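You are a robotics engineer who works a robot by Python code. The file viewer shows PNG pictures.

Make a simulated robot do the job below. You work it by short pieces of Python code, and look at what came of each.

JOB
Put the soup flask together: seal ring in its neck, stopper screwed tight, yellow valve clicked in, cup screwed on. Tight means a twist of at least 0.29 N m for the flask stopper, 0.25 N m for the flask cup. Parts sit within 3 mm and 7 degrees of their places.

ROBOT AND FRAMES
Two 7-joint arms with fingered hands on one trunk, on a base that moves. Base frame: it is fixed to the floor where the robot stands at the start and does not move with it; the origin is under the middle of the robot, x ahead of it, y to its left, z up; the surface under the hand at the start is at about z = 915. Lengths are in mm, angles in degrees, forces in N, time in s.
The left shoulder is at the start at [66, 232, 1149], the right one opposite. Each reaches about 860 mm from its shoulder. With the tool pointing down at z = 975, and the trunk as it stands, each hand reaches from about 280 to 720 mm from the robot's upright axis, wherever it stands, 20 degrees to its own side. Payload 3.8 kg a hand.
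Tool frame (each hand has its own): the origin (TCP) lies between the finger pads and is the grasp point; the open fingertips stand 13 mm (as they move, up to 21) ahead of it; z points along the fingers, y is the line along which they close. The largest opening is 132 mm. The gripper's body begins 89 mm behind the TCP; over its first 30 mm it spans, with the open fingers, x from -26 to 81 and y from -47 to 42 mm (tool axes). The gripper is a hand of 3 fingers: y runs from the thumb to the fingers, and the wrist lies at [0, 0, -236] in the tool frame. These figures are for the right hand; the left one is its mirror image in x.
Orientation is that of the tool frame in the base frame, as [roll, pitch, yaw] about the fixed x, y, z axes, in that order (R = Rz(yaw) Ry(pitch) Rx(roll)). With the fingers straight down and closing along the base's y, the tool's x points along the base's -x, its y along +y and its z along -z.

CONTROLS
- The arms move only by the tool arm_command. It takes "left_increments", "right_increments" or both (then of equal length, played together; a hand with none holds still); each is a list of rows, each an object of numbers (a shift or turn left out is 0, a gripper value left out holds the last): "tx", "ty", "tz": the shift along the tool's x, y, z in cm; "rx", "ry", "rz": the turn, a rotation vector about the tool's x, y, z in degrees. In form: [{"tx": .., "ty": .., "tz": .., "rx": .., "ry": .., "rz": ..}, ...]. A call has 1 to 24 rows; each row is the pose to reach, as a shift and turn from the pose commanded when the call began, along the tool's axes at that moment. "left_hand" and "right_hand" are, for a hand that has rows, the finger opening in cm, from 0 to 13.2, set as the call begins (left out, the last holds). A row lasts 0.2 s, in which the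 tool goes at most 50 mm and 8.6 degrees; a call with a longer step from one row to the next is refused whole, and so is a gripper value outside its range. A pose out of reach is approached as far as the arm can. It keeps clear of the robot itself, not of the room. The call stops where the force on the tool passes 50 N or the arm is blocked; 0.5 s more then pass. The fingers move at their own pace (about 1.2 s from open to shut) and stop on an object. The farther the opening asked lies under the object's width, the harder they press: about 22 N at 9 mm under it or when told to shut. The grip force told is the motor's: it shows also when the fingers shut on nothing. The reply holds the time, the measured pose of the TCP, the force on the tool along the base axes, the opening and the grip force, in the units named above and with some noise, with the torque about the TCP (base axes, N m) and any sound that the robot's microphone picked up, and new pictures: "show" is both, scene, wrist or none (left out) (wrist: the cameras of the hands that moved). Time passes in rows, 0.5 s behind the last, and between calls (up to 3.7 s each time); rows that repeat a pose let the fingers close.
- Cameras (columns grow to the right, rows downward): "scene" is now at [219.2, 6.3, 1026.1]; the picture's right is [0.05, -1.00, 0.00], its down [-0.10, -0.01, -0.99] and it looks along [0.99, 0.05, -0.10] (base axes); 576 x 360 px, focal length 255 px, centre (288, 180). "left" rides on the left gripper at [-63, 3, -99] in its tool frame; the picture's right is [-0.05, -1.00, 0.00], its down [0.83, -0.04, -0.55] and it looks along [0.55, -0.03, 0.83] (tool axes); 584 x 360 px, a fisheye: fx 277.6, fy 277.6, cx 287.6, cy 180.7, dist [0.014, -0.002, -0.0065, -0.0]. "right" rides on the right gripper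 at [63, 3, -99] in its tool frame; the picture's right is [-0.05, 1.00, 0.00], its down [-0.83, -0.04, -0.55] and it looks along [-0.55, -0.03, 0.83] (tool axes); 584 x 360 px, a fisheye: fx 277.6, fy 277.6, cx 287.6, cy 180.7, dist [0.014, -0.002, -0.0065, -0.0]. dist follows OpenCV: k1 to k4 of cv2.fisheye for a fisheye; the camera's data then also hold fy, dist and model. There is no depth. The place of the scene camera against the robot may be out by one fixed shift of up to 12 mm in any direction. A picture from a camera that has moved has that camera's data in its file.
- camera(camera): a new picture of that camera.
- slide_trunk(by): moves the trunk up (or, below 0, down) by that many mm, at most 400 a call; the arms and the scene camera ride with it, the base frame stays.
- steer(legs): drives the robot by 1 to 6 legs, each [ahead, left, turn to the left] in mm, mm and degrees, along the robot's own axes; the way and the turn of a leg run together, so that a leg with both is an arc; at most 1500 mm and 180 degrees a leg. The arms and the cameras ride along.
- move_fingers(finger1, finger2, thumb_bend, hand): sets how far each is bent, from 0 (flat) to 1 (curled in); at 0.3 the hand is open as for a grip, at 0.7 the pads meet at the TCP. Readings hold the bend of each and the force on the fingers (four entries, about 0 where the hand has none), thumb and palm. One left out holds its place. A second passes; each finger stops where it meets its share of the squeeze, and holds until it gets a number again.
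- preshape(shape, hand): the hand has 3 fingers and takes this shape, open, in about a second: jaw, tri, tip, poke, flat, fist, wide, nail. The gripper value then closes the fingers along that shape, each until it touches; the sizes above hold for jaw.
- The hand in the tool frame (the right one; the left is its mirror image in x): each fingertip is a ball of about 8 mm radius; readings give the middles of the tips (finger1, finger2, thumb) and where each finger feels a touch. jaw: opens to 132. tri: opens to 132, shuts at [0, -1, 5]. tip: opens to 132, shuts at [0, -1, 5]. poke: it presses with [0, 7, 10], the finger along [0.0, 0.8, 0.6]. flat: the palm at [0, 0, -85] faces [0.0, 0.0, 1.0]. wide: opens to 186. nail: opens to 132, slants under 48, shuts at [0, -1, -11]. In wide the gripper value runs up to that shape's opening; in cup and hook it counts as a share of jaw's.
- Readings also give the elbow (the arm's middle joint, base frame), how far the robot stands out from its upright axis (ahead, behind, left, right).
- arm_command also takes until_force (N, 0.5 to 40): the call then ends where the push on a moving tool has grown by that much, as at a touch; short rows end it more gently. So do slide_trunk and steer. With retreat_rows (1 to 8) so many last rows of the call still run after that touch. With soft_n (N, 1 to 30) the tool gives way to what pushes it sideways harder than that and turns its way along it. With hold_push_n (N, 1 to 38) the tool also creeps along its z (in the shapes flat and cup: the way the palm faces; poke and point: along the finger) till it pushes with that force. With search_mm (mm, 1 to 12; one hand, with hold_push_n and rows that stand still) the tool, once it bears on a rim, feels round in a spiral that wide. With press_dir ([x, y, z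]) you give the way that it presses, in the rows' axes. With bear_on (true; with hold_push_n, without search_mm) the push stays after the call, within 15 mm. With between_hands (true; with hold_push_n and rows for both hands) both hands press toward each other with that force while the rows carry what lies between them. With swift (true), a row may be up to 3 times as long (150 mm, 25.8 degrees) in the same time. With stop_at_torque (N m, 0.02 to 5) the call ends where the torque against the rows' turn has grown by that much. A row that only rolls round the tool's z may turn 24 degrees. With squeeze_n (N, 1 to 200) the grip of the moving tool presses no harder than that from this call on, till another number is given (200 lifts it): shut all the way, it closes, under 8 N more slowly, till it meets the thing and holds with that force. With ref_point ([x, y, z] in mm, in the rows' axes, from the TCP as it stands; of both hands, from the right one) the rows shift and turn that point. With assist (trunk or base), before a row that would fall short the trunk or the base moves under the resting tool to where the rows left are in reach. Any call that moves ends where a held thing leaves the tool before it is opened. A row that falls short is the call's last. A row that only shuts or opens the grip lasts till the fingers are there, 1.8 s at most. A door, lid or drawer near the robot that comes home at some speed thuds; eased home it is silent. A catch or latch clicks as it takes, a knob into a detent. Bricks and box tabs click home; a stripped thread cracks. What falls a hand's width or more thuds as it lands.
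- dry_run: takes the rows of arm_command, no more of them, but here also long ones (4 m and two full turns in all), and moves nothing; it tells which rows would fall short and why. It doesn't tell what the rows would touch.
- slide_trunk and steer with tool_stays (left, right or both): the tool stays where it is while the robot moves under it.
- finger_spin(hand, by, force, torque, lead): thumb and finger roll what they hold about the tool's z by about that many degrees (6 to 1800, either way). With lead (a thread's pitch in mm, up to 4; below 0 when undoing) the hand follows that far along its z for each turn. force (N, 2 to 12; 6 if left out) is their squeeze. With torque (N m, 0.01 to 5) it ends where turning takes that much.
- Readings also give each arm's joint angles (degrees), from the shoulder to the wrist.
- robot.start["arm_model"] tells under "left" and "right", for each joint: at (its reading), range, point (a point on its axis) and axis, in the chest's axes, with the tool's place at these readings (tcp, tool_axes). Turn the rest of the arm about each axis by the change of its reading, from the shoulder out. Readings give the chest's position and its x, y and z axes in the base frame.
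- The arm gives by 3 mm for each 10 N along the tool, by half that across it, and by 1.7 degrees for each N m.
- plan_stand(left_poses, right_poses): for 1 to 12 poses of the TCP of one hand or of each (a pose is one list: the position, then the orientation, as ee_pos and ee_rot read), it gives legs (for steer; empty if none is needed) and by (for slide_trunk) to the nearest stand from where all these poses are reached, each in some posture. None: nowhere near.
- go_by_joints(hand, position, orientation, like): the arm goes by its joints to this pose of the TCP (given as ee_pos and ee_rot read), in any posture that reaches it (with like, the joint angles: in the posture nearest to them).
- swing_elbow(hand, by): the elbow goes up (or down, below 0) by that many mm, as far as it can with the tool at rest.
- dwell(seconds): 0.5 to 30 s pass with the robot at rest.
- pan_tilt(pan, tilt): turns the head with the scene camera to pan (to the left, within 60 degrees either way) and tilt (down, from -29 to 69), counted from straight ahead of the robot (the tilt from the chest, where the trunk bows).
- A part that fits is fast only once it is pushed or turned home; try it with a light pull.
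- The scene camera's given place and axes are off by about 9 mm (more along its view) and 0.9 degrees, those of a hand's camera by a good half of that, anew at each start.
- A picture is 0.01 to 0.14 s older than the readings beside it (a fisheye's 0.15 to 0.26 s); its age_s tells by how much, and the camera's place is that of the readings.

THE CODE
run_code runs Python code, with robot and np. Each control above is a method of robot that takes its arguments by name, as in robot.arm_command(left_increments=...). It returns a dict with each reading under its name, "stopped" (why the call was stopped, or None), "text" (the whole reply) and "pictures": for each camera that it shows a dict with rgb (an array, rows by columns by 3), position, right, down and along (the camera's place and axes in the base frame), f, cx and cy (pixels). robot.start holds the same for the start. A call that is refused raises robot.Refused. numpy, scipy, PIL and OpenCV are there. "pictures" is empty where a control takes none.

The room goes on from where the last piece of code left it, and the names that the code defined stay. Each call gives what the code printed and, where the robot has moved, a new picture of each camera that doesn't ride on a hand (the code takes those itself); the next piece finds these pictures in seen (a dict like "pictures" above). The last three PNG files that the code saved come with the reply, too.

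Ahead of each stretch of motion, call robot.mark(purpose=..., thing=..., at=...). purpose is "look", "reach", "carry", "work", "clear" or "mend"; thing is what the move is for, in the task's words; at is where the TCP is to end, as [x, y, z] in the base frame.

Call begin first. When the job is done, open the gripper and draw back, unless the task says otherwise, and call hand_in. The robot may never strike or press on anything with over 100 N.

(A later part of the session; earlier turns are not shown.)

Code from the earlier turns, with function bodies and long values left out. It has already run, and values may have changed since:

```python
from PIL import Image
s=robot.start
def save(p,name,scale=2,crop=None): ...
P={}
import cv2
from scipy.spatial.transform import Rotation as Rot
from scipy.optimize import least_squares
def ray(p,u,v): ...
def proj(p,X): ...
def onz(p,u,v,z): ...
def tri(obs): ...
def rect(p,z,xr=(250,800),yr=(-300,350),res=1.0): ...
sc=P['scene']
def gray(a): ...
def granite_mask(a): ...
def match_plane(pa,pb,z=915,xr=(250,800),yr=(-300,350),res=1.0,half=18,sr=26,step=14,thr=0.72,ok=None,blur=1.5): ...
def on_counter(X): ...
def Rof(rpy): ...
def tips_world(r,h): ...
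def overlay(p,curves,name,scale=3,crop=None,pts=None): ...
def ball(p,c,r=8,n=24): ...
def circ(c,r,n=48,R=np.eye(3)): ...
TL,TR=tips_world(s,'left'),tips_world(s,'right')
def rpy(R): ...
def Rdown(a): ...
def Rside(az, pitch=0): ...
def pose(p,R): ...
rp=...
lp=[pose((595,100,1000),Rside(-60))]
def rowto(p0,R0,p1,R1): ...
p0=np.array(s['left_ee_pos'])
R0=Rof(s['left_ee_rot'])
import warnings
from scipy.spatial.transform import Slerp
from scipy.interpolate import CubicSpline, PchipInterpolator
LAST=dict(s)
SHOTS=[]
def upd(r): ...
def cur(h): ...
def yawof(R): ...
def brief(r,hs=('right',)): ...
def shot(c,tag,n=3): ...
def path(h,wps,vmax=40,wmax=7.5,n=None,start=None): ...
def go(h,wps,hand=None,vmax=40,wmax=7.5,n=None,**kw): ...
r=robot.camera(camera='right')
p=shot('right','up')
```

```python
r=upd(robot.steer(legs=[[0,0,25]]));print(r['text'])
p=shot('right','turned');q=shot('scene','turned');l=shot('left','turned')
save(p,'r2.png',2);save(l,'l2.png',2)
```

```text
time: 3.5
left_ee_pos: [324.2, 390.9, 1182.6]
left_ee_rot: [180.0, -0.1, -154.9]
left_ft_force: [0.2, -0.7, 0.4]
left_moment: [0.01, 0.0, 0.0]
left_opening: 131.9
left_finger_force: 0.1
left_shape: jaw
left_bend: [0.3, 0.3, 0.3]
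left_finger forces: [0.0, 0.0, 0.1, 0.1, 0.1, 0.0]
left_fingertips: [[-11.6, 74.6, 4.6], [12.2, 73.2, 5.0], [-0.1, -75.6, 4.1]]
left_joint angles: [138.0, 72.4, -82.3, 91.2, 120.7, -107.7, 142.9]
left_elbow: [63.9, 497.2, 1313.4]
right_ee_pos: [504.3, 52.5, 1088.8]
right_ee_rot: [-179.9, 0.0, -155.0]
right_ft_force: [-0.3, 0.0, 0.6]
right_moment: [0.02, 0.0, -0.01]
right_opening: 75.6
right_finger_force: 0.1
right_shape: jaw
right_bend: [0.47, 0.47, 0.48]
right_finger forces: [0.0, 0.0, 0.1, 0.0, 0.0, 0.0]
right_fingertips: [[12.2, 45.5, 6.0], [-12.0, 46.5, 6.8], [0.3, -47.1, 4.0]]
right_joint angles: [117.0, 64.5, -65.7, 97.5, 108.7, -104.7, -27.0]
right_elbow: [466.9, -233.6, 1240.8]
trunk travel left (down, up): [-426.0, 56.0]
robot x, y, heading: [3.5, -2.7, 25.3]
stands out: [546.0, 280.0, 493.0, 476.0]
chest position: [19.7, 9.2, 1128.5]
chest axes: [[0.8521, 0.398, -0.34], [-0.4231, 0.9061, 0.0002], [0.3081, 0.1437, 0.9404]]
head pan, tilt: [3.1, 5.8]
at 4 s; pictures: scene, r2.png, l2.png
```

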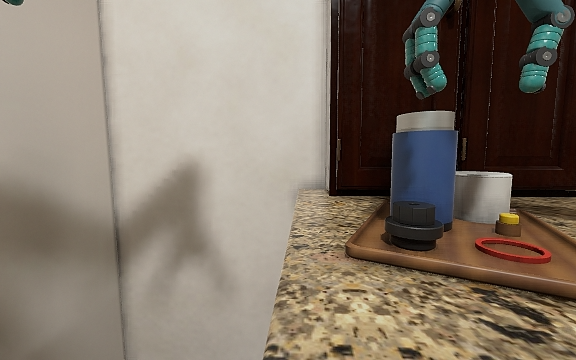

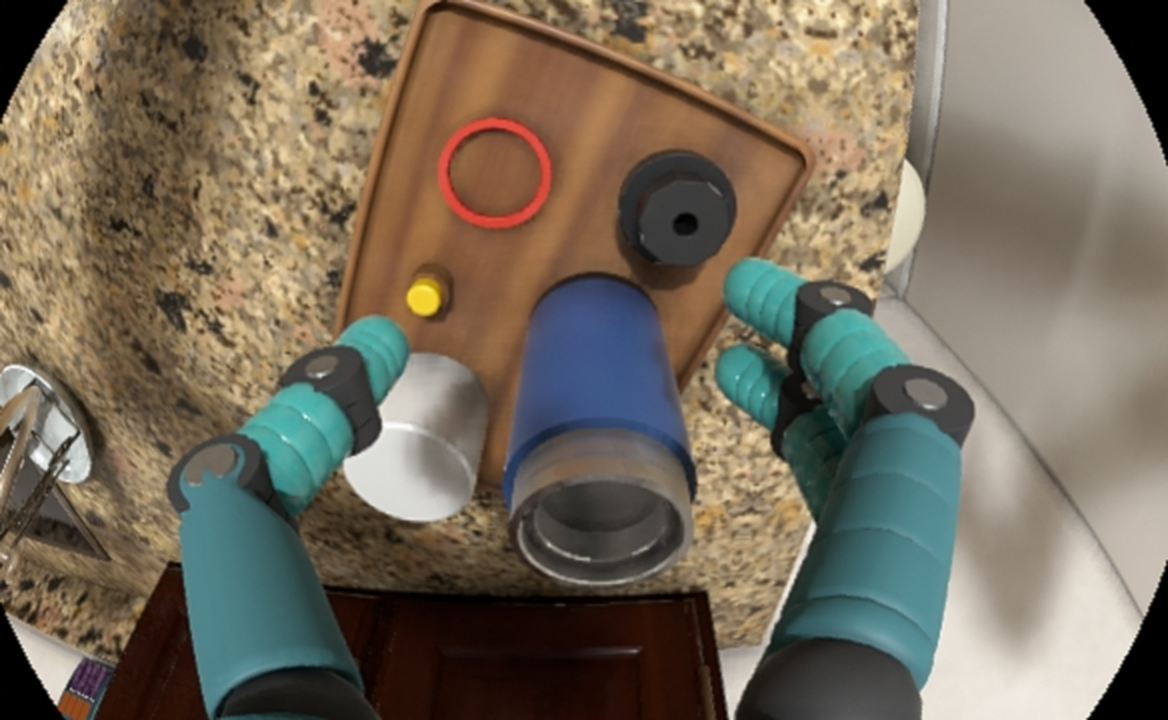

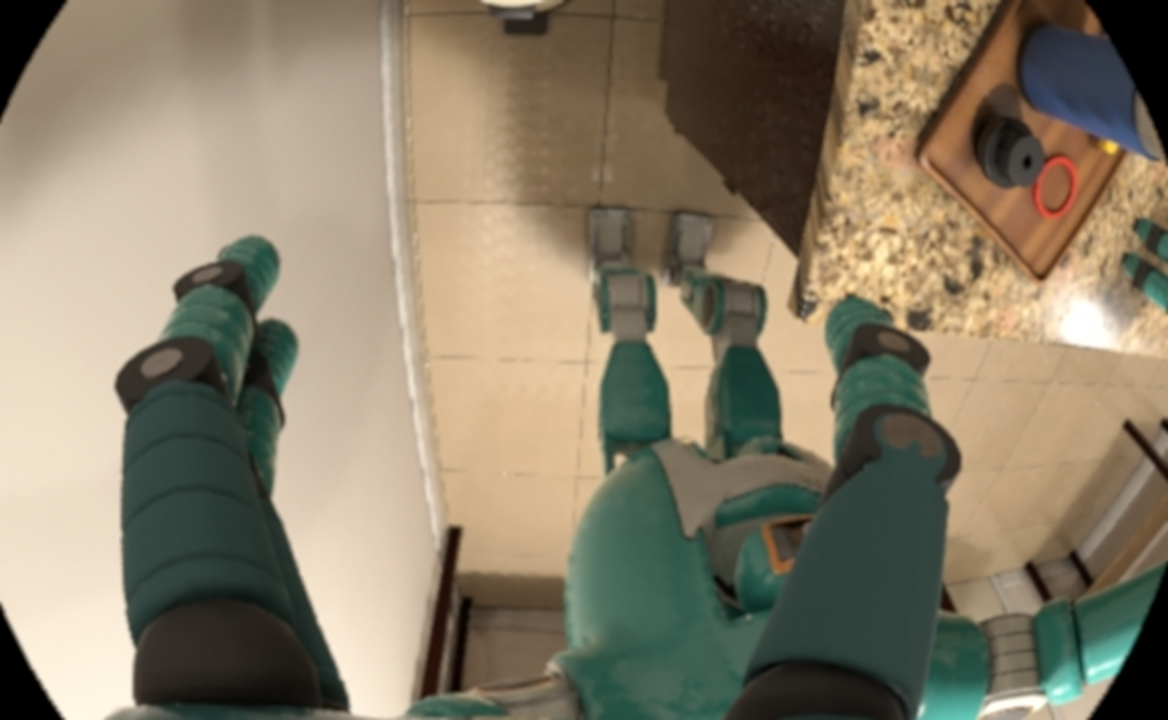

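```python
from scipy.sparse import lil_matrix
CAL={c:np.zeros(6) for c in('scene','left','right')}; ZC=915.
def corr(p,d=None,e=None):
    d=CAL[p['cam']] if d is None else d
    if e is None: e=p.get('e',np.zeros(6))
    Rm=np.c_[p['right'],p['down'],p['along']]
    q=dict(p);q['position']=p['position']+Rm@d[:3]+e[:3]
    R2=Rot.from_rotvec(e[3:],degrees=True).as_matrix()@Rm@Rot.from_rotvec(d[3:],degrees=True).as_matrix()
    q['right'],q['down'],q['along']=R2.T;return q
PAIRS={}
def add_pair(i,j,sr=26,thr=0.75,step=16):
    m=match_plane(corr(SHOTS[i]),corr(SHOTS[j]),z=ZC,ok=on_counter,thr=thr,sr=sr,step=step,half=15,xr=(250,850),yr=(-330,380))
    if len(m)>=4: PAIRS[i,j]=(np.array([k[0] for k in m]),np.array([k[1] for k in m]))
    return len(m)
def rays(p,uv):
    uv=np.atleast_2d(uv)
    if p.get('model')=='fisheye':
        x=(uv[:,0]-p['cx'])/p['f']; y=(uv[:,1]-p['cy'])/p['fy']; td=np.maximum(np.hypot(x,y),1e-9); th=td.copy(); k=p['dist']
        for _ in range(8): th=td/(1+k[0]*th**2+k[1]*th**4+k[2]*th**6+k[3]*th**8)
        d=np.c_[x*np.sin(th)/td,y*np.sin(th)/td,np.cos(th)]
    else:
        d=np.c_[(uv[:,0]-p['cx'])/p['f'],(uv[:,1]-p['cy'])/p['f'],np.ones(len(uv))];d/=np.linalg.norm(d,axis=1)[:,None]
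    return d@np.array([p['right'],p['down'],p['along']])
def onzs(p,uv,z):
    d=rays(p,uv);return p['position']+d*((z-p['position'][2])/d[:,2])[:,None]
def BA(verbose=True):
    global ZC
    ids=sorted({i for k in PAIRS for i in k});cams=['scene','left','right']
    def unpack(x): return {c:x[6*k:6*k+6] for k,c in enumerate(cams)},x[18],{i:x[19+6*k:25+6*k] for k,i in enumerate(ids)}
    def res(x,split=False):
        C,z,E=unpack(x);Q={i:corr(SHOTS[i],C[SHOTS[i]['cam']],E[i]) for i in ids};o=[];d={}
        for (i,j),(a,b) in PAIRS.items():
            r1=proj(Q[j],onzs(Q[i],a,z))-b; r2=proj(Q[i],onzs(Q[j],b,z))-a
            n1=np.sum(r1**2,1);n2=np.sum(r2**2,1)
            rr=r1*np.sqrt(n2/(n1+n2+1e-12))[:,None]
            d[i,j]=np.linalg.norm(rr,axis=1)
            w=1/0.4/np.sqrt(max(1,len(a)/25)); n=d[i,j]/0.5
            o.append((rr*w*np.sqrt(np.log1p(n*n+1e-12)/(n*n+1e-12))[:,None]).ravel())
        if split:return d
        for c in cams:o.append(C[c]/(np.array([8,8,10,1,1,1]) if c=='scene' else np.array([5,5,5,.7,.7,.7])))
        o.append([(z-915)/4])
        for i in ids:o.append(E[i]/np.array([.4,.4,.4,.08,.08,.08]))
        return np.concatenate(o)
    x0=np.r_[CAL['scene'],CAL['left'],CAL['right'],ZC,np.concatenate([SHOTS[i].get('e',np.zeros(6)) for i in ids])]
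    so=least_squares(res,x0,max_nfev=60)
    C,ZC,E=unpack(so.x);CAL.update(C)
    for i in ids:SHOTS[i]['e']=E[i]
    sd=np.sqrt(np.diag(np.linalg.inv(so.jac.T@so.jac)))
    if verbose:
        for k,c in enumerate(cams):print(c,C[c],'+-',sd[6*k:6*k+6])
        print('z',ZC,sd[18])
        for i in ids:print(i,SHOTS[i]['cam'],SHOTS[i]['tag'],E[i])
        print({k:(len(v),round(float(np.median(v)),2)) for k,v in res(so.x,True).items()})
print([(i,p['cam'],p['tag']) for i,p in enumerate(SHOTS)])
prs=[(2,3),(3,5),(2,5),(1,3),(1,5),(7,5),(1,7),(0,3),(0,5),(6,5),(6,3),(4,3)]
print([add_pair(*k) for k in prs]);BA(False)
print([add_pair(*k,sr=6,thr=0.7) for k in prs]);BA()
```

```text
[(0, 'scene', 'start'), (1, 'left', 'start'), (2, 'right', 'start'), (3, 'right', 'up'), (4, 'scene', 'up'), (5, 'right', 'turned'), (6, 'scene', 'turned'), (7, 'left', 'turned')]
[269, 250, 214, 94, 65, 58, 98, 112, 52, 22, 38, 121]
[310, 269, 253, 105, 73, 70, 86, 226, 209, 42, 67, 274]
scene [ 3.55 10.57  2.63 -0.08 -0.33  0.27] +- [1.38 2.53 1.33 0.05 0.3  0.06]
left [ 2.58  2.11 -2.27 -0.1   0.19  0.6 ] +- [2.91 2.36 3.06 0.16 0.19 0.26]
right [ 5.98  2.24 -4.96  0.63 -0.44 -0.29] +- [2.33 2.43 2.31 0.08 0.18 0.26]
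z 912.4502598836027 2.635807532579979
0 scene start [ 0.23  0.06  0.15  0.   -0.    0.01]
1 left start [-0.18 -0.19  0.12 -0.06  0.04  0.01]
2 right start [-0.4   0.18  0.04  0.04  0.04  0.03]
3 right up [ 0.18 -0.08  0.1   0.01 -0.03 -0.09]
4 scene up [ 0.2   0.06  0.11  0.01 -0.    0.01]
5 right turned [ 0.22  0.04 -0.1  -0.05 -0.03  0.05]
6 scene turned [-0.33 -0.29 -0.29 -0.01 -0.   -0.02]
7 left turned [ 0.08  0.24 -0.1   0.06 -0.01 -0.01]
{(2, 3): (310, 0.08), (3, 5): (269, 0.07), (2, 5): (253, 0.07), (1, 3): (105, 0.12), (1, 5): (73, 0.17), (7, 5): (70, 0.16), (1, 7): (86, 0.15), (0, 3): (226, 0.14), (0, 5): (209, 0.2), (6, 5): (42, 0.16), (6, 3): (67, 0.1), (4, 3): (274, 0.11)}
at 4 s; pictures: none, as the robot has not moved
```

```python
p5=corr(SHOTS[5]);p3=corr(SHOTS[3]);p2=corr(SHOTS[2])
save(SHOTS[5],'a.png',7,(160,160,360,300))
save(SHOTS[5],'b.png',7,(190,45,380,170))
T=tips_world(SHOTS[5]['read'],'right')
overlay(p5,[ball(p5,t) for t in T],'c.png',4,(130,110,450,240));
```

```text
at 4 s; pictures: a.png, b.png, c.png
```

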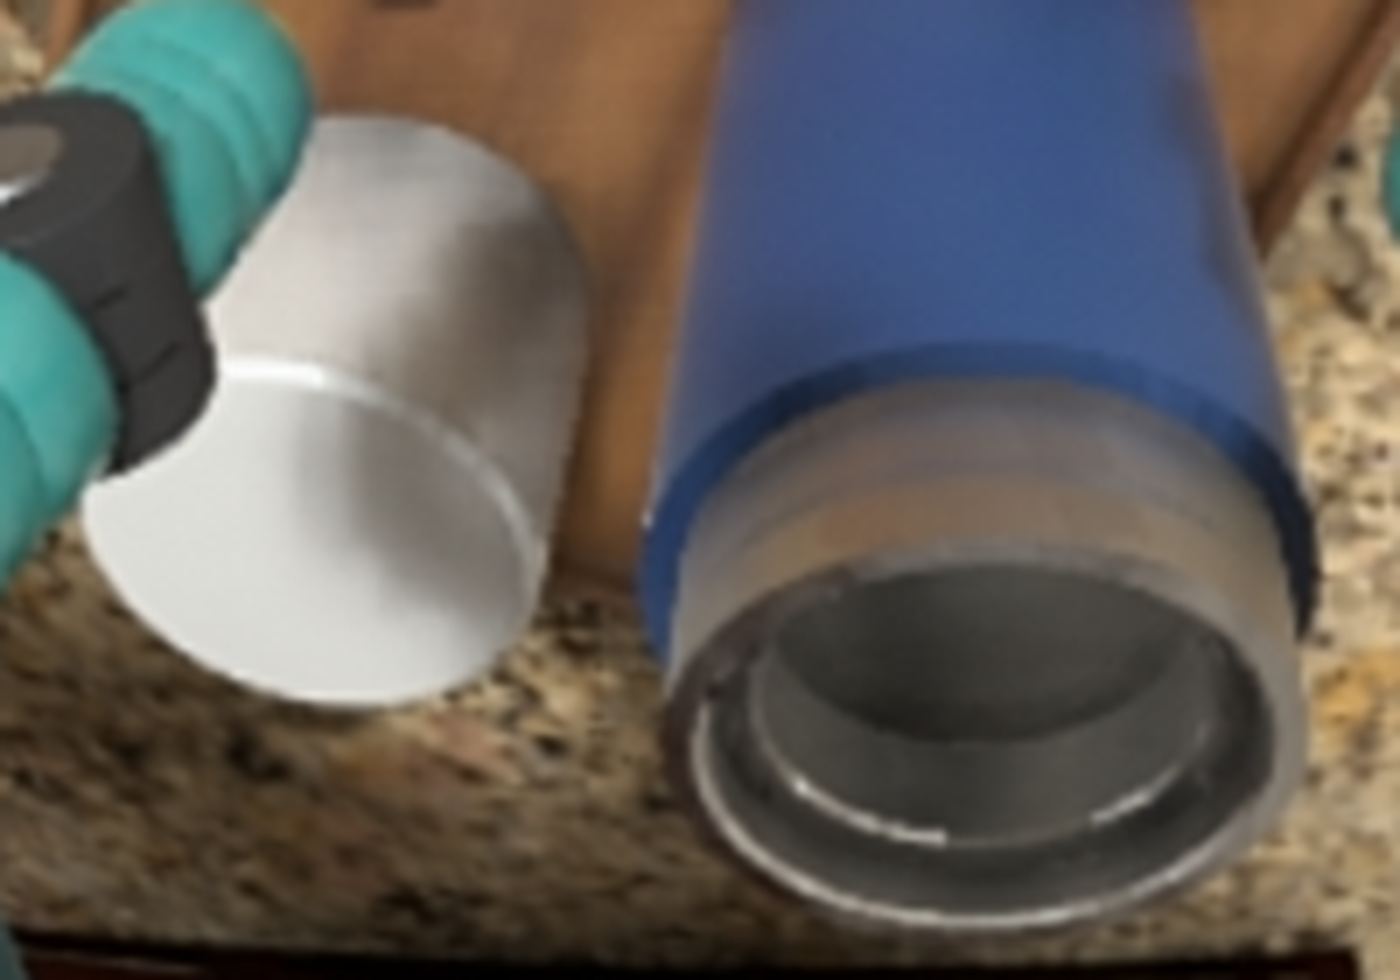

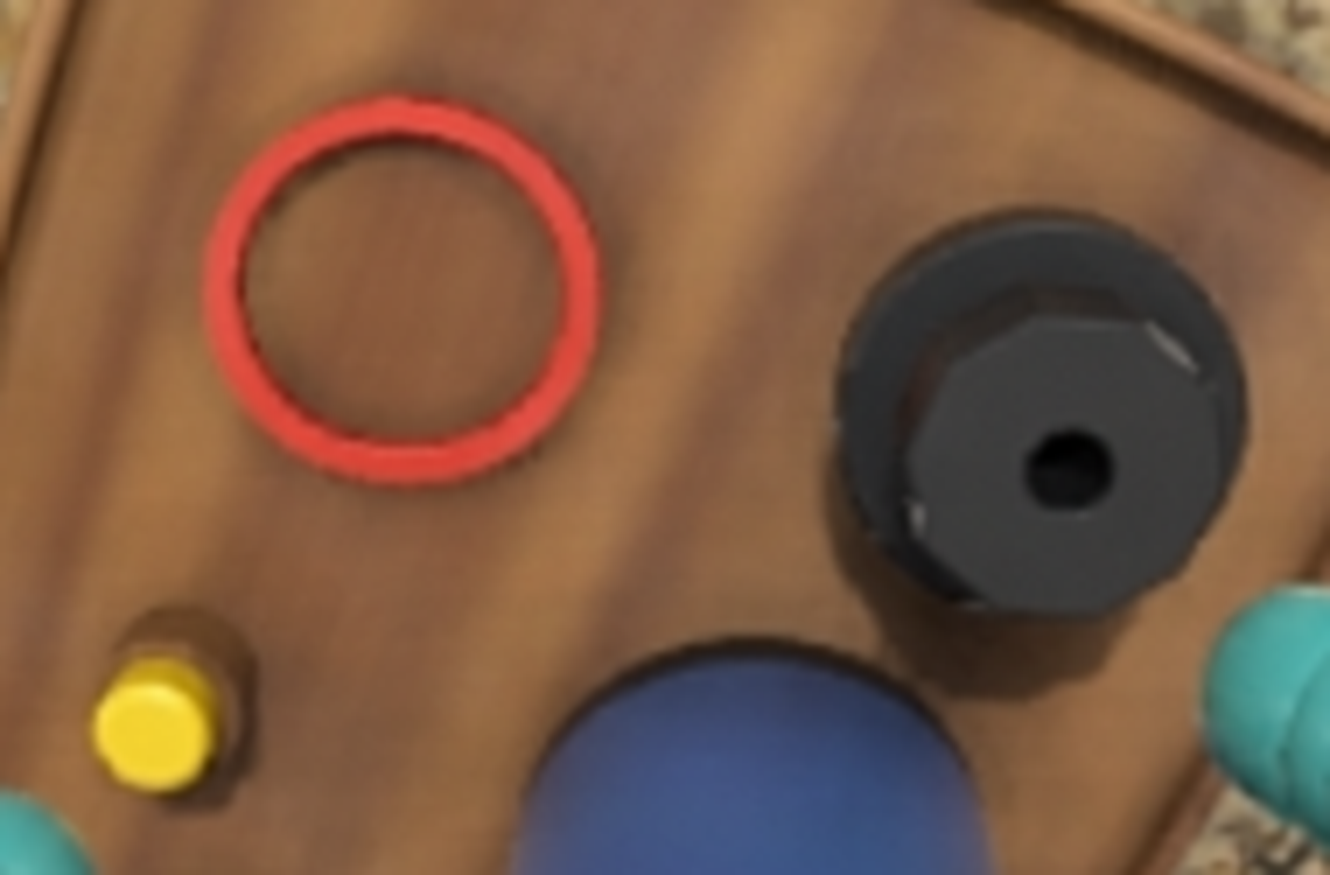

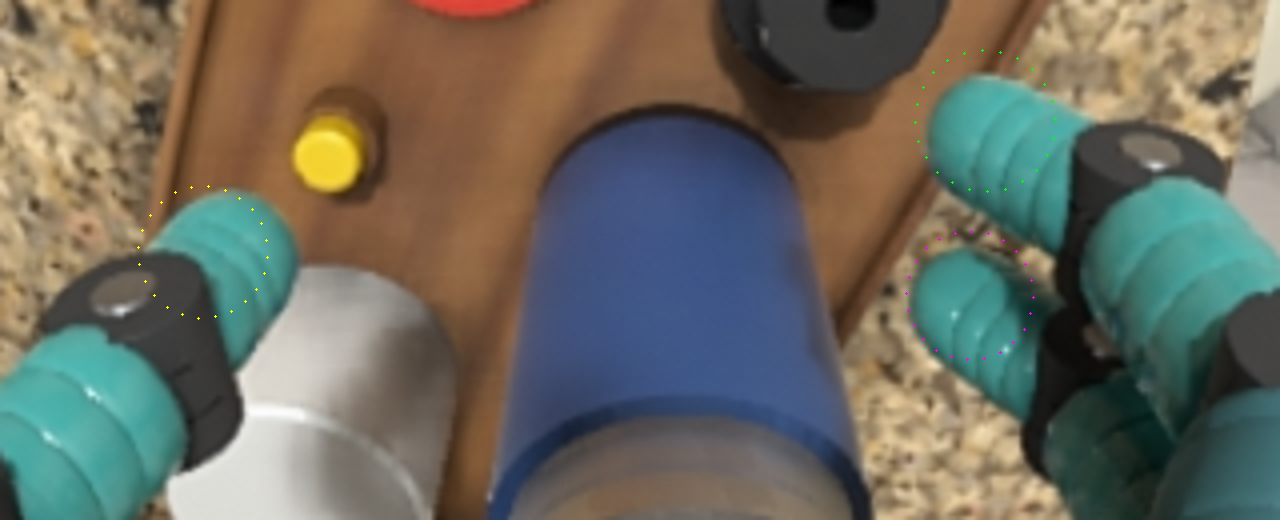

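```python
from scipy.ndimage import map_coordinates
def px(pts,crop,scale): return (np.array(pts,float)+0.5)/scale-0.5+np.array(crop[:2])
def fitc_z(p,uv,z):
    X=onzs(p,uv,z)[:,:2];A=np.c_[2*X,np.ones(len(X))];c=np.linalg.lstsq(A,(X**2).sum(1),rcond=None)[0]
    r=np.sqrt(c[2]+c[0]**2+c[1]**2);return c[:2],r,np.std(np.linalg.norm(X-c[:2],axis=1))
def redness(a):
    a=a.astype(float);return (a[...,0]-1.0*a[...,1])/(a[...,0]+a[...,1]+20)
def ringfit(p,c0,z,n=72):
    # outer/inner edges of the red band along radial lines on plane z
    f=(p['rgb'][...,0].astype(float)-1.45*p['rgb'][...,1].astype(float))
    rs=np.arange(14,38,0.1);O=[];I=[]
    for t in np.linspace(0,2*np.pi,n,endpoint=False):
        X=np.c_[c0[0]+rs*np.cos(t),c0[1]+rs*np.sin(t),np.full(len(rs),z)];uv=proj(p,X)
        v=map_coordinates(f,[uv[:,1],uv[:,0]],order=1);k=v.argmax()
        if v[k]<55 or v[0]<-60 or v[-1]<-60: continue
        th=(v[k]+np.clip(np.median(v),-30,20))/2
        a=k
        while a>0 and v[a]>th:a-=1
        b=k
        while b<len(v)-1 and v[b]>th:b+=1
        if a>0 and b<len(v)-1:I.append(uv[a]);O.append(uv[b])
    return np.array(O),np.array(I)
for z in(920,923,926):
  for i in(5,3,1,7):
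    p=corr(SHOTS[i]);O,I=ringfit(p,(522,18),z);print(z,i,len(O),fitc_z(p,O,z),fitc_z(p,I,z))
ca=(160,160);cb=(190,45)
rim=px([(666,722),(720,640),(850,562),(990,541),(1150,568),(1260,645),(1305,730),(1270,830),(1150,912),(990,940),(830,915),(710,835)],ca,7)
rin=px([(700,725),(760,635),(870,578),(990,563),(1130,585),(1240,655),(1272,735),(1235,820),(1130,888),(990,912),(850,893),(740,825)],ca,7)
cupt=px([(82,510),(130,610),(240,680),(370,707),(480,675),(540,585),(520,500),(440,415),(320,365),(230,360)],ca,7)
sho=px([(642,560),(690,465),(830,368),(980,342),(1130,362),(1260,450),(1316,560)],ca,7)
for z in(1060,1065,1070,1075):print('rim',z,fitc_z(p5,rim,z),fitc_z(p5,rin,z))
for z in(1040,1045,1050):print('shoulder',z,fitc_z(p5,sho,z))
for z in(980,985,990):print('cup',z,fitc_z(p5,cupt,z))
s0=corr(SHOTS[0]);s6=corr(SHOTS[6])
print('hole',tri([(p5,*px((1070,470),cb,7)),(corr(SHOTS[3]),526.0,121.0),(corr(SHOTS[1]),380.7,46.7),(s0,211.3,201.6)]))
print('valve top',tri([(p5,*px((152,735),cb,7)),(s0,301.7,204.6),(s6,508.5,214.8)]))
save(SHOTS[6],'a.png',7,(370,100,570,270));save(SHOTS[3],'b.png',7,(460,80,584,280))
```

```text
920 5 72 (array([520.15,  18.14]), np.float64(29.012252220193506), np.float64(0.1701880550151222)) (array([519.75,  18.14]), np.float64(23.152272924998584), np.float64(0.14304608514187947))
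920 3 72 (array([520.17,  19.68]), np.float64(29.545906262576683), np.float64(0.3745157057539376)) (array([520.03,  19.26]), np.float64(22.722009820026617), np.float64(0.26059339231305223))
920 1 72 (array([519.29,  17.08]), np.float64(29.45326100426832), np.float64(0.15858884998294678)) (array([519.32,  17.22]), np.float64(22.503523617325264), np.float64(0.11511835038188965))
920 7 66 (array([520.19,  15.35]), np.float64(30.293259523959495), np.float64(0.825653959169613)) (array([519.74,  16.14]), np.float64(21.279854364960585), np.float64(0.4452150852980738))
923 5 72 (array([519.3 ,  18.32]), np.float64(28.692988641971223), np.float64(0.17061982848112028)) (array([518.89,  18.31]), np.float64(22.89729216052057), np.float64(0.14102500592027165))
923 3 72 (array([519.02,  17.78]), np.float64(29.223307712215636), np.float64(0.3739337812898876)) (array([518.85,  17.33]), np.float64(22.46019170031454), np.float64(0.26582987579696665))
923 1 72 (array([519.32,  18.72]), np.float64(29.216389296961907), np.float64(0.1503879993316968)) (array([519.35,  18.87]), np.float64(22.314069101928528), np.float64(0.12141641395500538))
923 7 67 (array([519.08,  18.59]), np.float64(30.035059736478882), np.float64(0.8085249262497967)) (array([518.56,  19.46]), np.float64(21.10021345437053), np.float64(0.45129307315327216))
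926 5 72 (array([518.45,  18.49]), np.float64(28.382639792149735), np.float64(0.17063553406525403)) (array([518.04,  18.49]), np.float64(22.646500204041164), np.float64(0.1360552171608364))
926 3 72 (array([517.87,  15.86]), np.float64(28.9013067962001), np.float64(0.3702507468802816)) (array([517.67,  15.39]), np.float64(22.206872404699975), np.float64(0.26259809813502394))
926 1 72 (array([519.35,  20.37]), np.float64(28.993162093022338), np.float64(0.1514839847414308)) (array([519.38,  20.51]), np.float64(22.11131880936152), np.float64(0.12014834319175746))
926 7 59 (array([517.94,  21.9 ]), np.float64(29.790405602480202), np.float64(0.8371021759027527)) (array([517.5,  22.7]), np.float64(21.000803611167445), np.float64(0.3881331371439951))
rim 1060 (array([593.85, 104.76]), np.float64(34.53651675941243), np.float64(0.49591157399801467)) (array([592.38, 104.03]), np.float64(30.471817817969423), np.float64(0.34880245573444124))
rim 1065 (array([588.18, 102.12]), np.float64(33.246528427201675), np.float64(0.47738856692349535)) (array([586.76, 101.41]), np.float64(29.3336518089232), np.float64(0.3357741847805497))
rim 1070 (array([582.5 ,  99.47]), np.float64(31.956540094987268), np.float64(0.4588655598490086)) (array([581.14,  98.79]), np.float64(28.195485799874103), np.float64(0.3227459138266268))
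rim 1075 (array([576.83,  96.83]), np.float64(30.66655176277326), np.float64(0.44034255277451545)) (array([575.52,  96.18]), np.float64(27.057319790824383), np.float64(0.30971764287272974))
shoulder 1040 (array([589.55, 102.22]), np.float64(38.4052511632459), np.float64(0.3277867190909054))
shoulder 1045 (array([584.75, 100.  ]), np.float64(37.15722266634971), np.float64(0.317134864098745))
shoulder 1050 (array([579.95,  97.78]), np.float64(35.90919416946026), np.float64(0.3064830091065315))
cup 980 (array([679.4 ,  25.16]), np.float64(39.1884553550802), np.float64(0.5018920917886056))
cup 985 (array([673.85,  25.36]), np.float64(38.27225360520491), np.float64(0.4901581663609319))
cup 990 (array([668.3 ,  25.57]), np.float64(37.356051855327316), np.float64(0.47842424093324515))
hole (array([497.05, 105.67, 962.37]), [array([ 0.12, -0.34]), array([-0.01,  0.66]), array([0.07, 0.27]), array([-0.12,  0.23])])
valve top (array([590.44,   5.21, 941.29]), [array([-0.01,  0.06]), array([-0.13, -0.15]), array([0.23, 0.23])])
at 4 s; pictures: a.png, b.png
```

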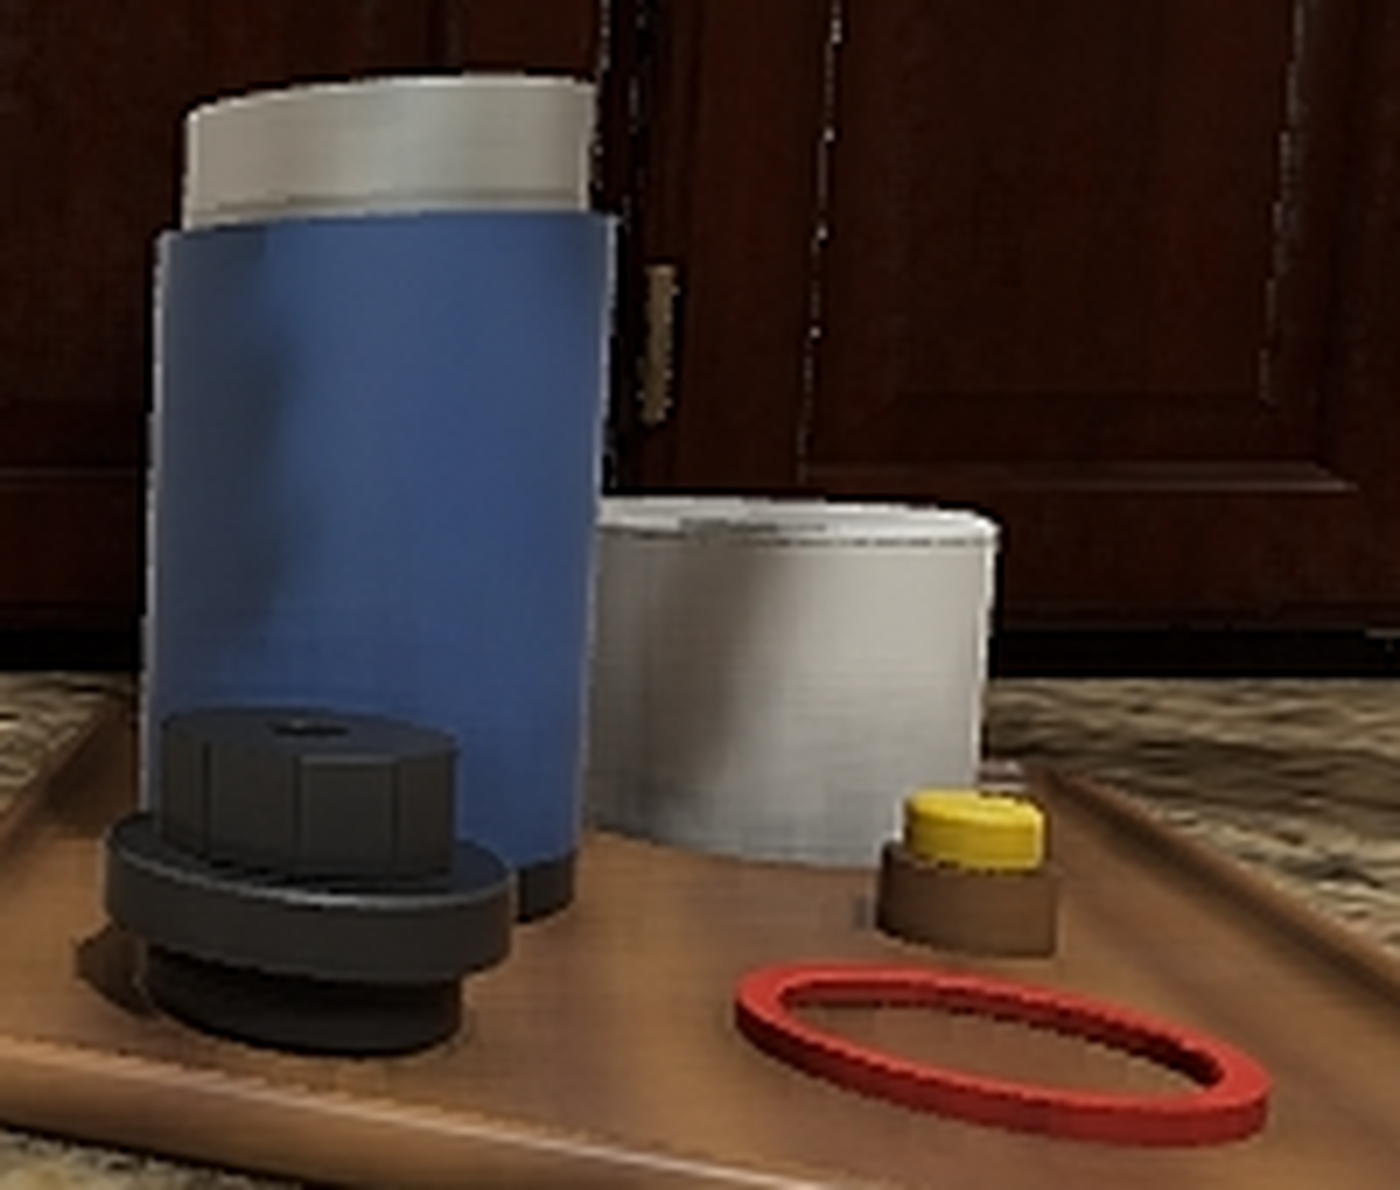

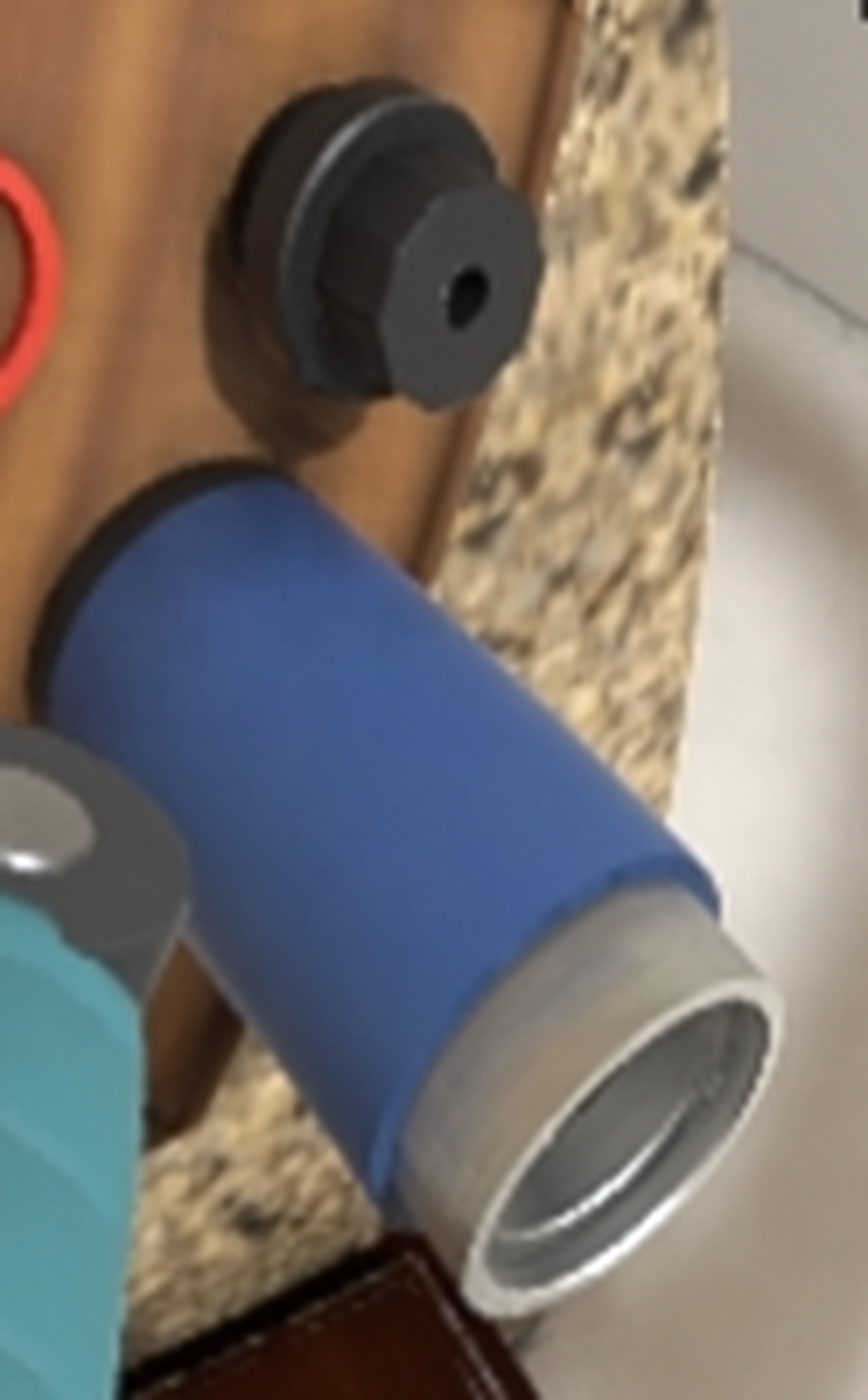

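```python
def fitcircle3d(obs,x0):
    # obs: list of (p,uv); horizontal circle x,y,z,r
    def res(x):
        o=[]
        for p,uv in obs:
            C=proj(p,circ(x[:3],x[3],720));D=np.linalg.norm(uv[:,None]-C[None],axis=2);k=D.argmin(1)
            t=C[(k+1)%720]-C[k-1];t/=np.linalg.norm(t,axis=1)[:,None];d=uv-C[k];o.append(d[:,0]*t[:,1]-d[:,1]*t[:,0])
        return np.concatenate(o)
    so=least_squares(res,x0,diff_step=1e-4);return so.x,np.std(so.fun)
rim3=px([(466,1280),(490,1200),(560,1090),(660,1005),(745,973),(782,1020),(760,1100),(690,1200),(600,1280),(520,1317)],(460,80),7)
rims6=px([(186,115),(250,95),(340,81),(450,75),(540,76),(595,86)],(370,100),7)
x,e=fitcircle3d([(p5,rim),(p3,rim3),(s6,rims6)],[590,102,1064,33]);print('rim',x,e)
FX,FY,FZ=x[:3]
def model():
    return [circ((FX,FY,FZ),x[3]),circ((FX,FY,FZ),29.6),circ((FX,FY,FZ-22),38),circ((FX,FY,918.5),38),circ((FX,FY,FZ-11),23.5),
      circ((519.2,18.3,923),28.5),circ((519.2,18.3,918.5),28.5),circ((497,105.7,962.4),21.5),circ((497,105.7,943),29),circ((497,105.7,932),29),circ((497,105.7,918.5),22.5),
      circ((590.4,5.2,941.3),8),circ((590.4,5.2,931),11),circ((590.4,5.2,918.5),11),circ((674,25.3,985),38),circ((674,25.3,918.5),38)]
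overlay(p5,model(),'a.png',5,(160,45,380,300));overlay(s6,model(),'b.png',7,(370,100,570,270));overlay(s0,model(),'c.png',7,(170,100,330,260));
```

```text
rim [ 586.25  101.04 1066.71   33.08] 0.724912318548211
at 4 s; pictures: a.png, b.png, c.png
```

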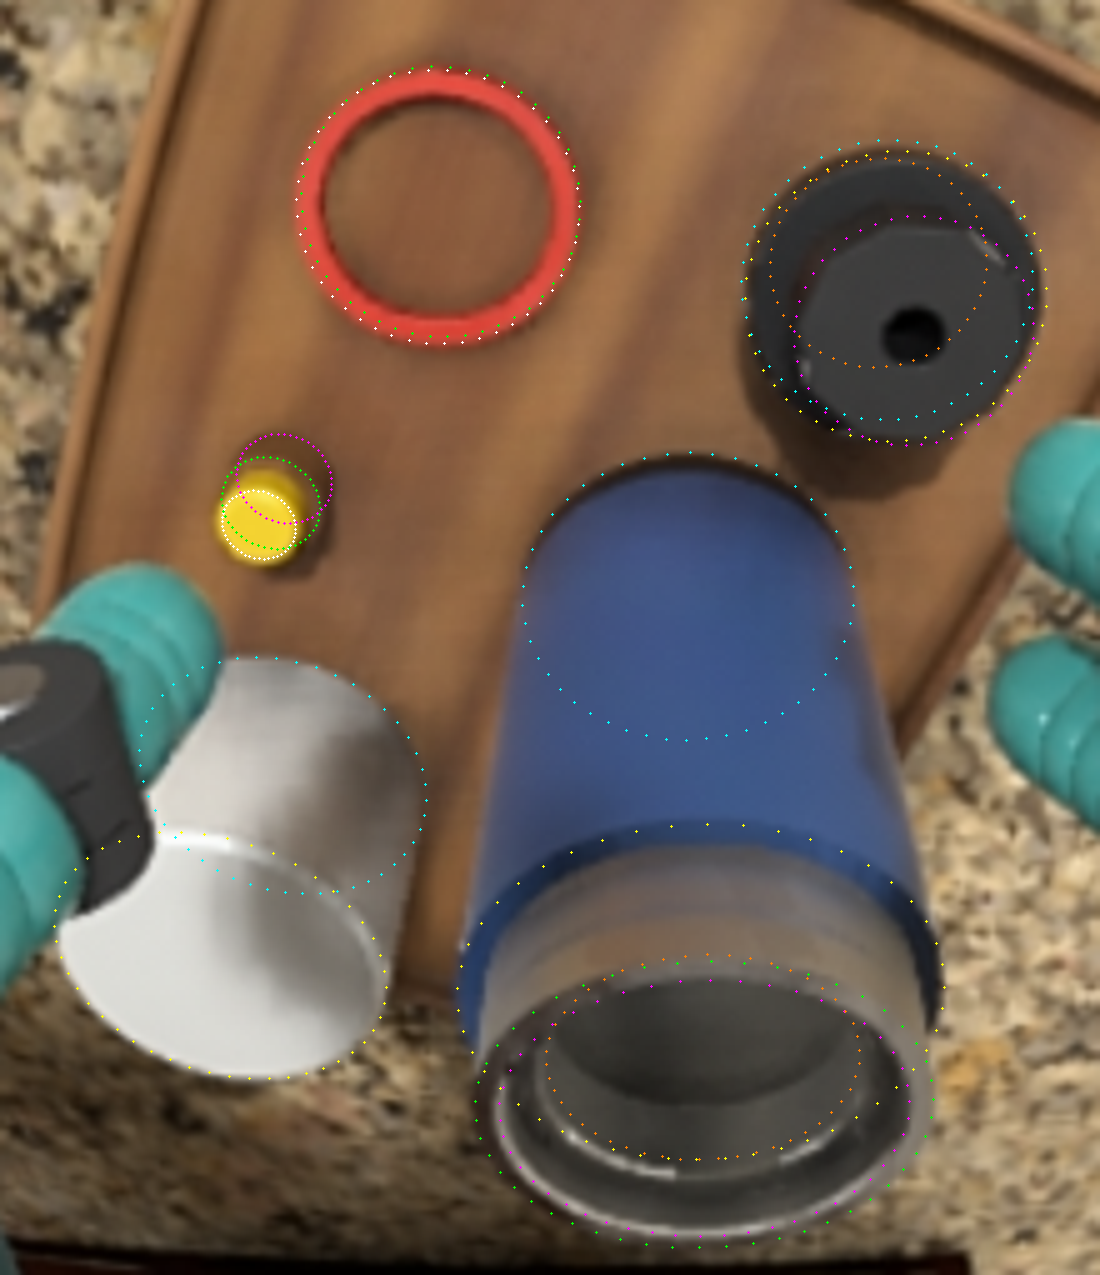

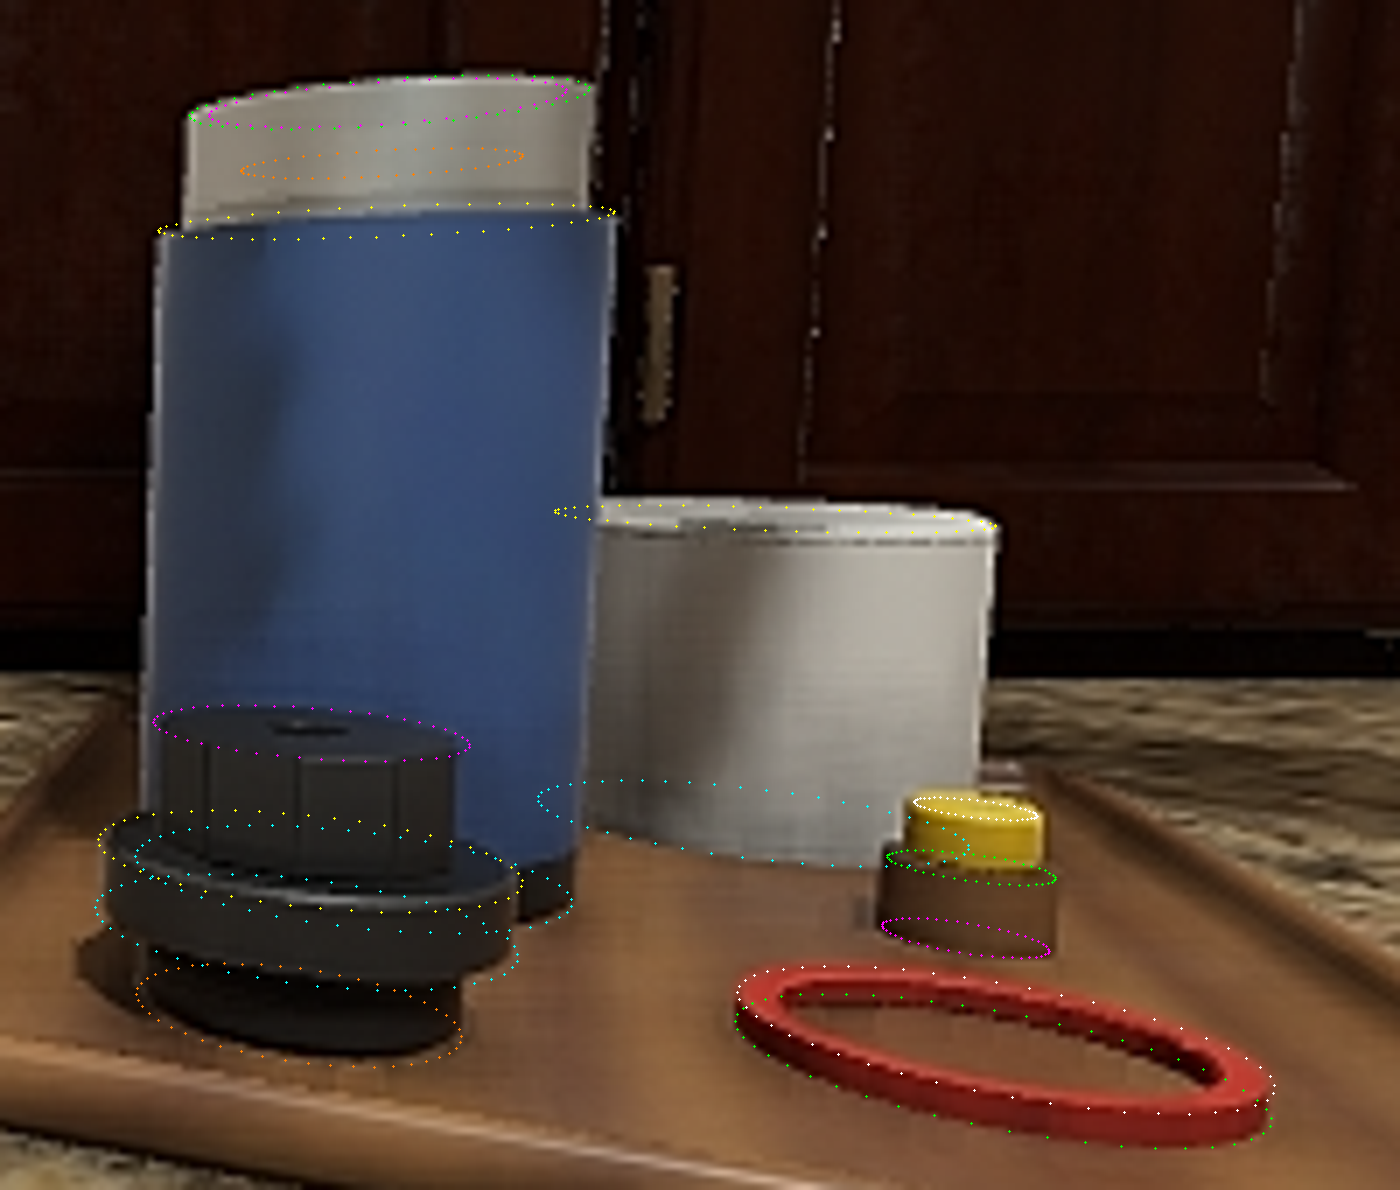

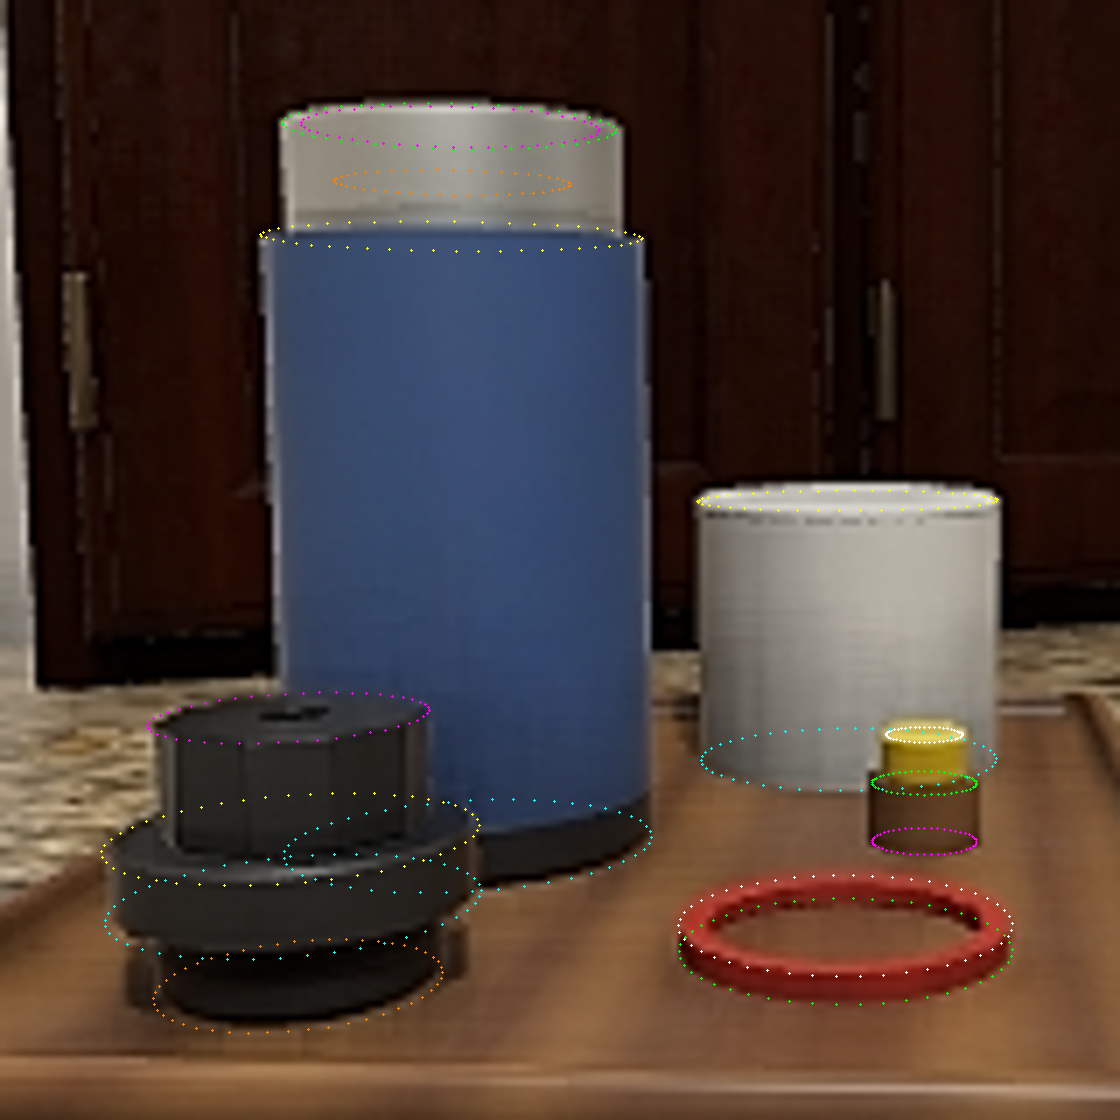

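```python
def Rx(a): return Rot.from_euler('x',a,degrees=True).as_matrix()
def Ry(a): return Rot.from_euler('y',a,degrees=True).as_matrix()
def Rz(a): return Rot.from_euler('z',a,degrees=True).as_matrix()
robot.mark(purpose='reach',thing='seal ring',at=[519,18,933])
Rg=Rdown(55)@Rx(-1.5)
go('right',[((516,24,1015),Rdown(48)),((519.2,18.3,960),Rg)],hand=6.2,vmax=30,wmax=7)
p=shot('right','ring pre');q=shot('scene','ring pre')
i=len(SHOTS)-2
print([add_pair(*k,sr=8,thr=0.7) for k in[(i,5),(i,3),(i,2),(i+1,5),(i+1,i)]]);BA()
pc=corr(p);O,I=ringfit(pc,(519,18),923);print(fitc_z(pc,O,923),fitc_z(pc,I,923))
T=tips_world(LAST,'right');print(T)
overlay(pc,[ball(pc,t) for t in T]+model(),'a.png',2.4);overlay(corr(q),[ball(corr(q),t) for t in T]+model(),'b.png',6,(370,110,576,280));
```

```text
t 5.5 stopped: None
  right pos [519.3, 17.5, 958.8] rot [178.6, 0.2, -125.0] yaw 55.0 F [-0.4, -0.2, 0.0] M [-0.03, -0.02, 0.04] open 61.7 grip 0.1
    tips [[12.0, 38.4, 5.0], [-11.2, 38.6, 4.8], [0.4, -40.1, 3.7]] ff [0.0, 0.0, 0.0, 0.1, 0.1, 0.0] q [99.7, 70.2, -66.6, 107.1, 98.9, -92.0, -59.8]
    right joints allow a turn about the tool's z of : [230.0, -110.0]
[55, 102, 81, 45, 46]
scene [ 2.37 10.29  0.22 -0.09 -0.32  0.27] +- [0.63 2.52 0.65 0.04 0.15 0.05]
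left [ 1.42  3.82 -0.82 -0.14  0.24  0.62] +- [1.23 1.84 2.48 0.16 0.13 0.14]
right [ 6.67  0.75 -7.28  0.65 -0.45 -0.31] +- [0.75 1.63 2.1  0.07 0.1  0.13]
z 913.0556831911533 2.522906827548905
0 scene start [ 0.27 -0.17  0.15 -0.01 -0.01 -0.01]
1 left start [-0.25 -0.31  0.16 -0.08  0.05  0.01]
2 right start [-0.49  0.09 -0.22  0.04  0.06  0.03]
3 right up [ 0.19 -0.05 -0.39 -0.   -0.03 -0.1 ]
4 scene up [ 0.2  -0.1   0.12 -0.01 -0.   -0.01]
5 right turned [ 0.32  0.62 -0.75  0.   -0.03  0.06]
6 scene turned [-0.21  0.07 -0.19  0.01  0.    0.01]
7 left turned [ 0.08  0.37 -0.14  0.09 -0.02 -0.01]
8 right ring pre [ 0.22 -0.49  1.39 -0.03 -0.02  0.02]
9 scene ring pre [-0.33 -0.03 -0.11  0.    0.02  0.01]
{(2, 3): (310, 0.06), (3, 5): (269, 0.09), (2, 5): (253, 0.09), (1, 3): (105, 0.13), (1, 5): (73, 0.19), (7, 5): (70, 0.16), (1, 7): (86, 0.17), (0, 3): (226, 0.14), (0, 5): (209, 0.21), (6, 5): (42, 0.17), (6, 3): (67, 0.08), (4, 3): (274, 0.11), (8, 5): (55, 0.15), (8, 3): (102, 0.13), (8, 2): (81, 0.15), (9, 5): (45, 0.13), (9, 8): (46, 0.11)}
(array([516.96,  19.  ]), np.float64(28.777335889565517), np.float64(0.19828311728595754)) (array([516.48,  18.42]), np.float64(22.90823086410584), np.float64(0.18232362600178145))
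[[480.88  29.77 954.7 ]
 [494.03  48.89 954.98]
 [551.84  -5.76 954.12]]
at 6 s; pictures: scene, a.png, b.png
```

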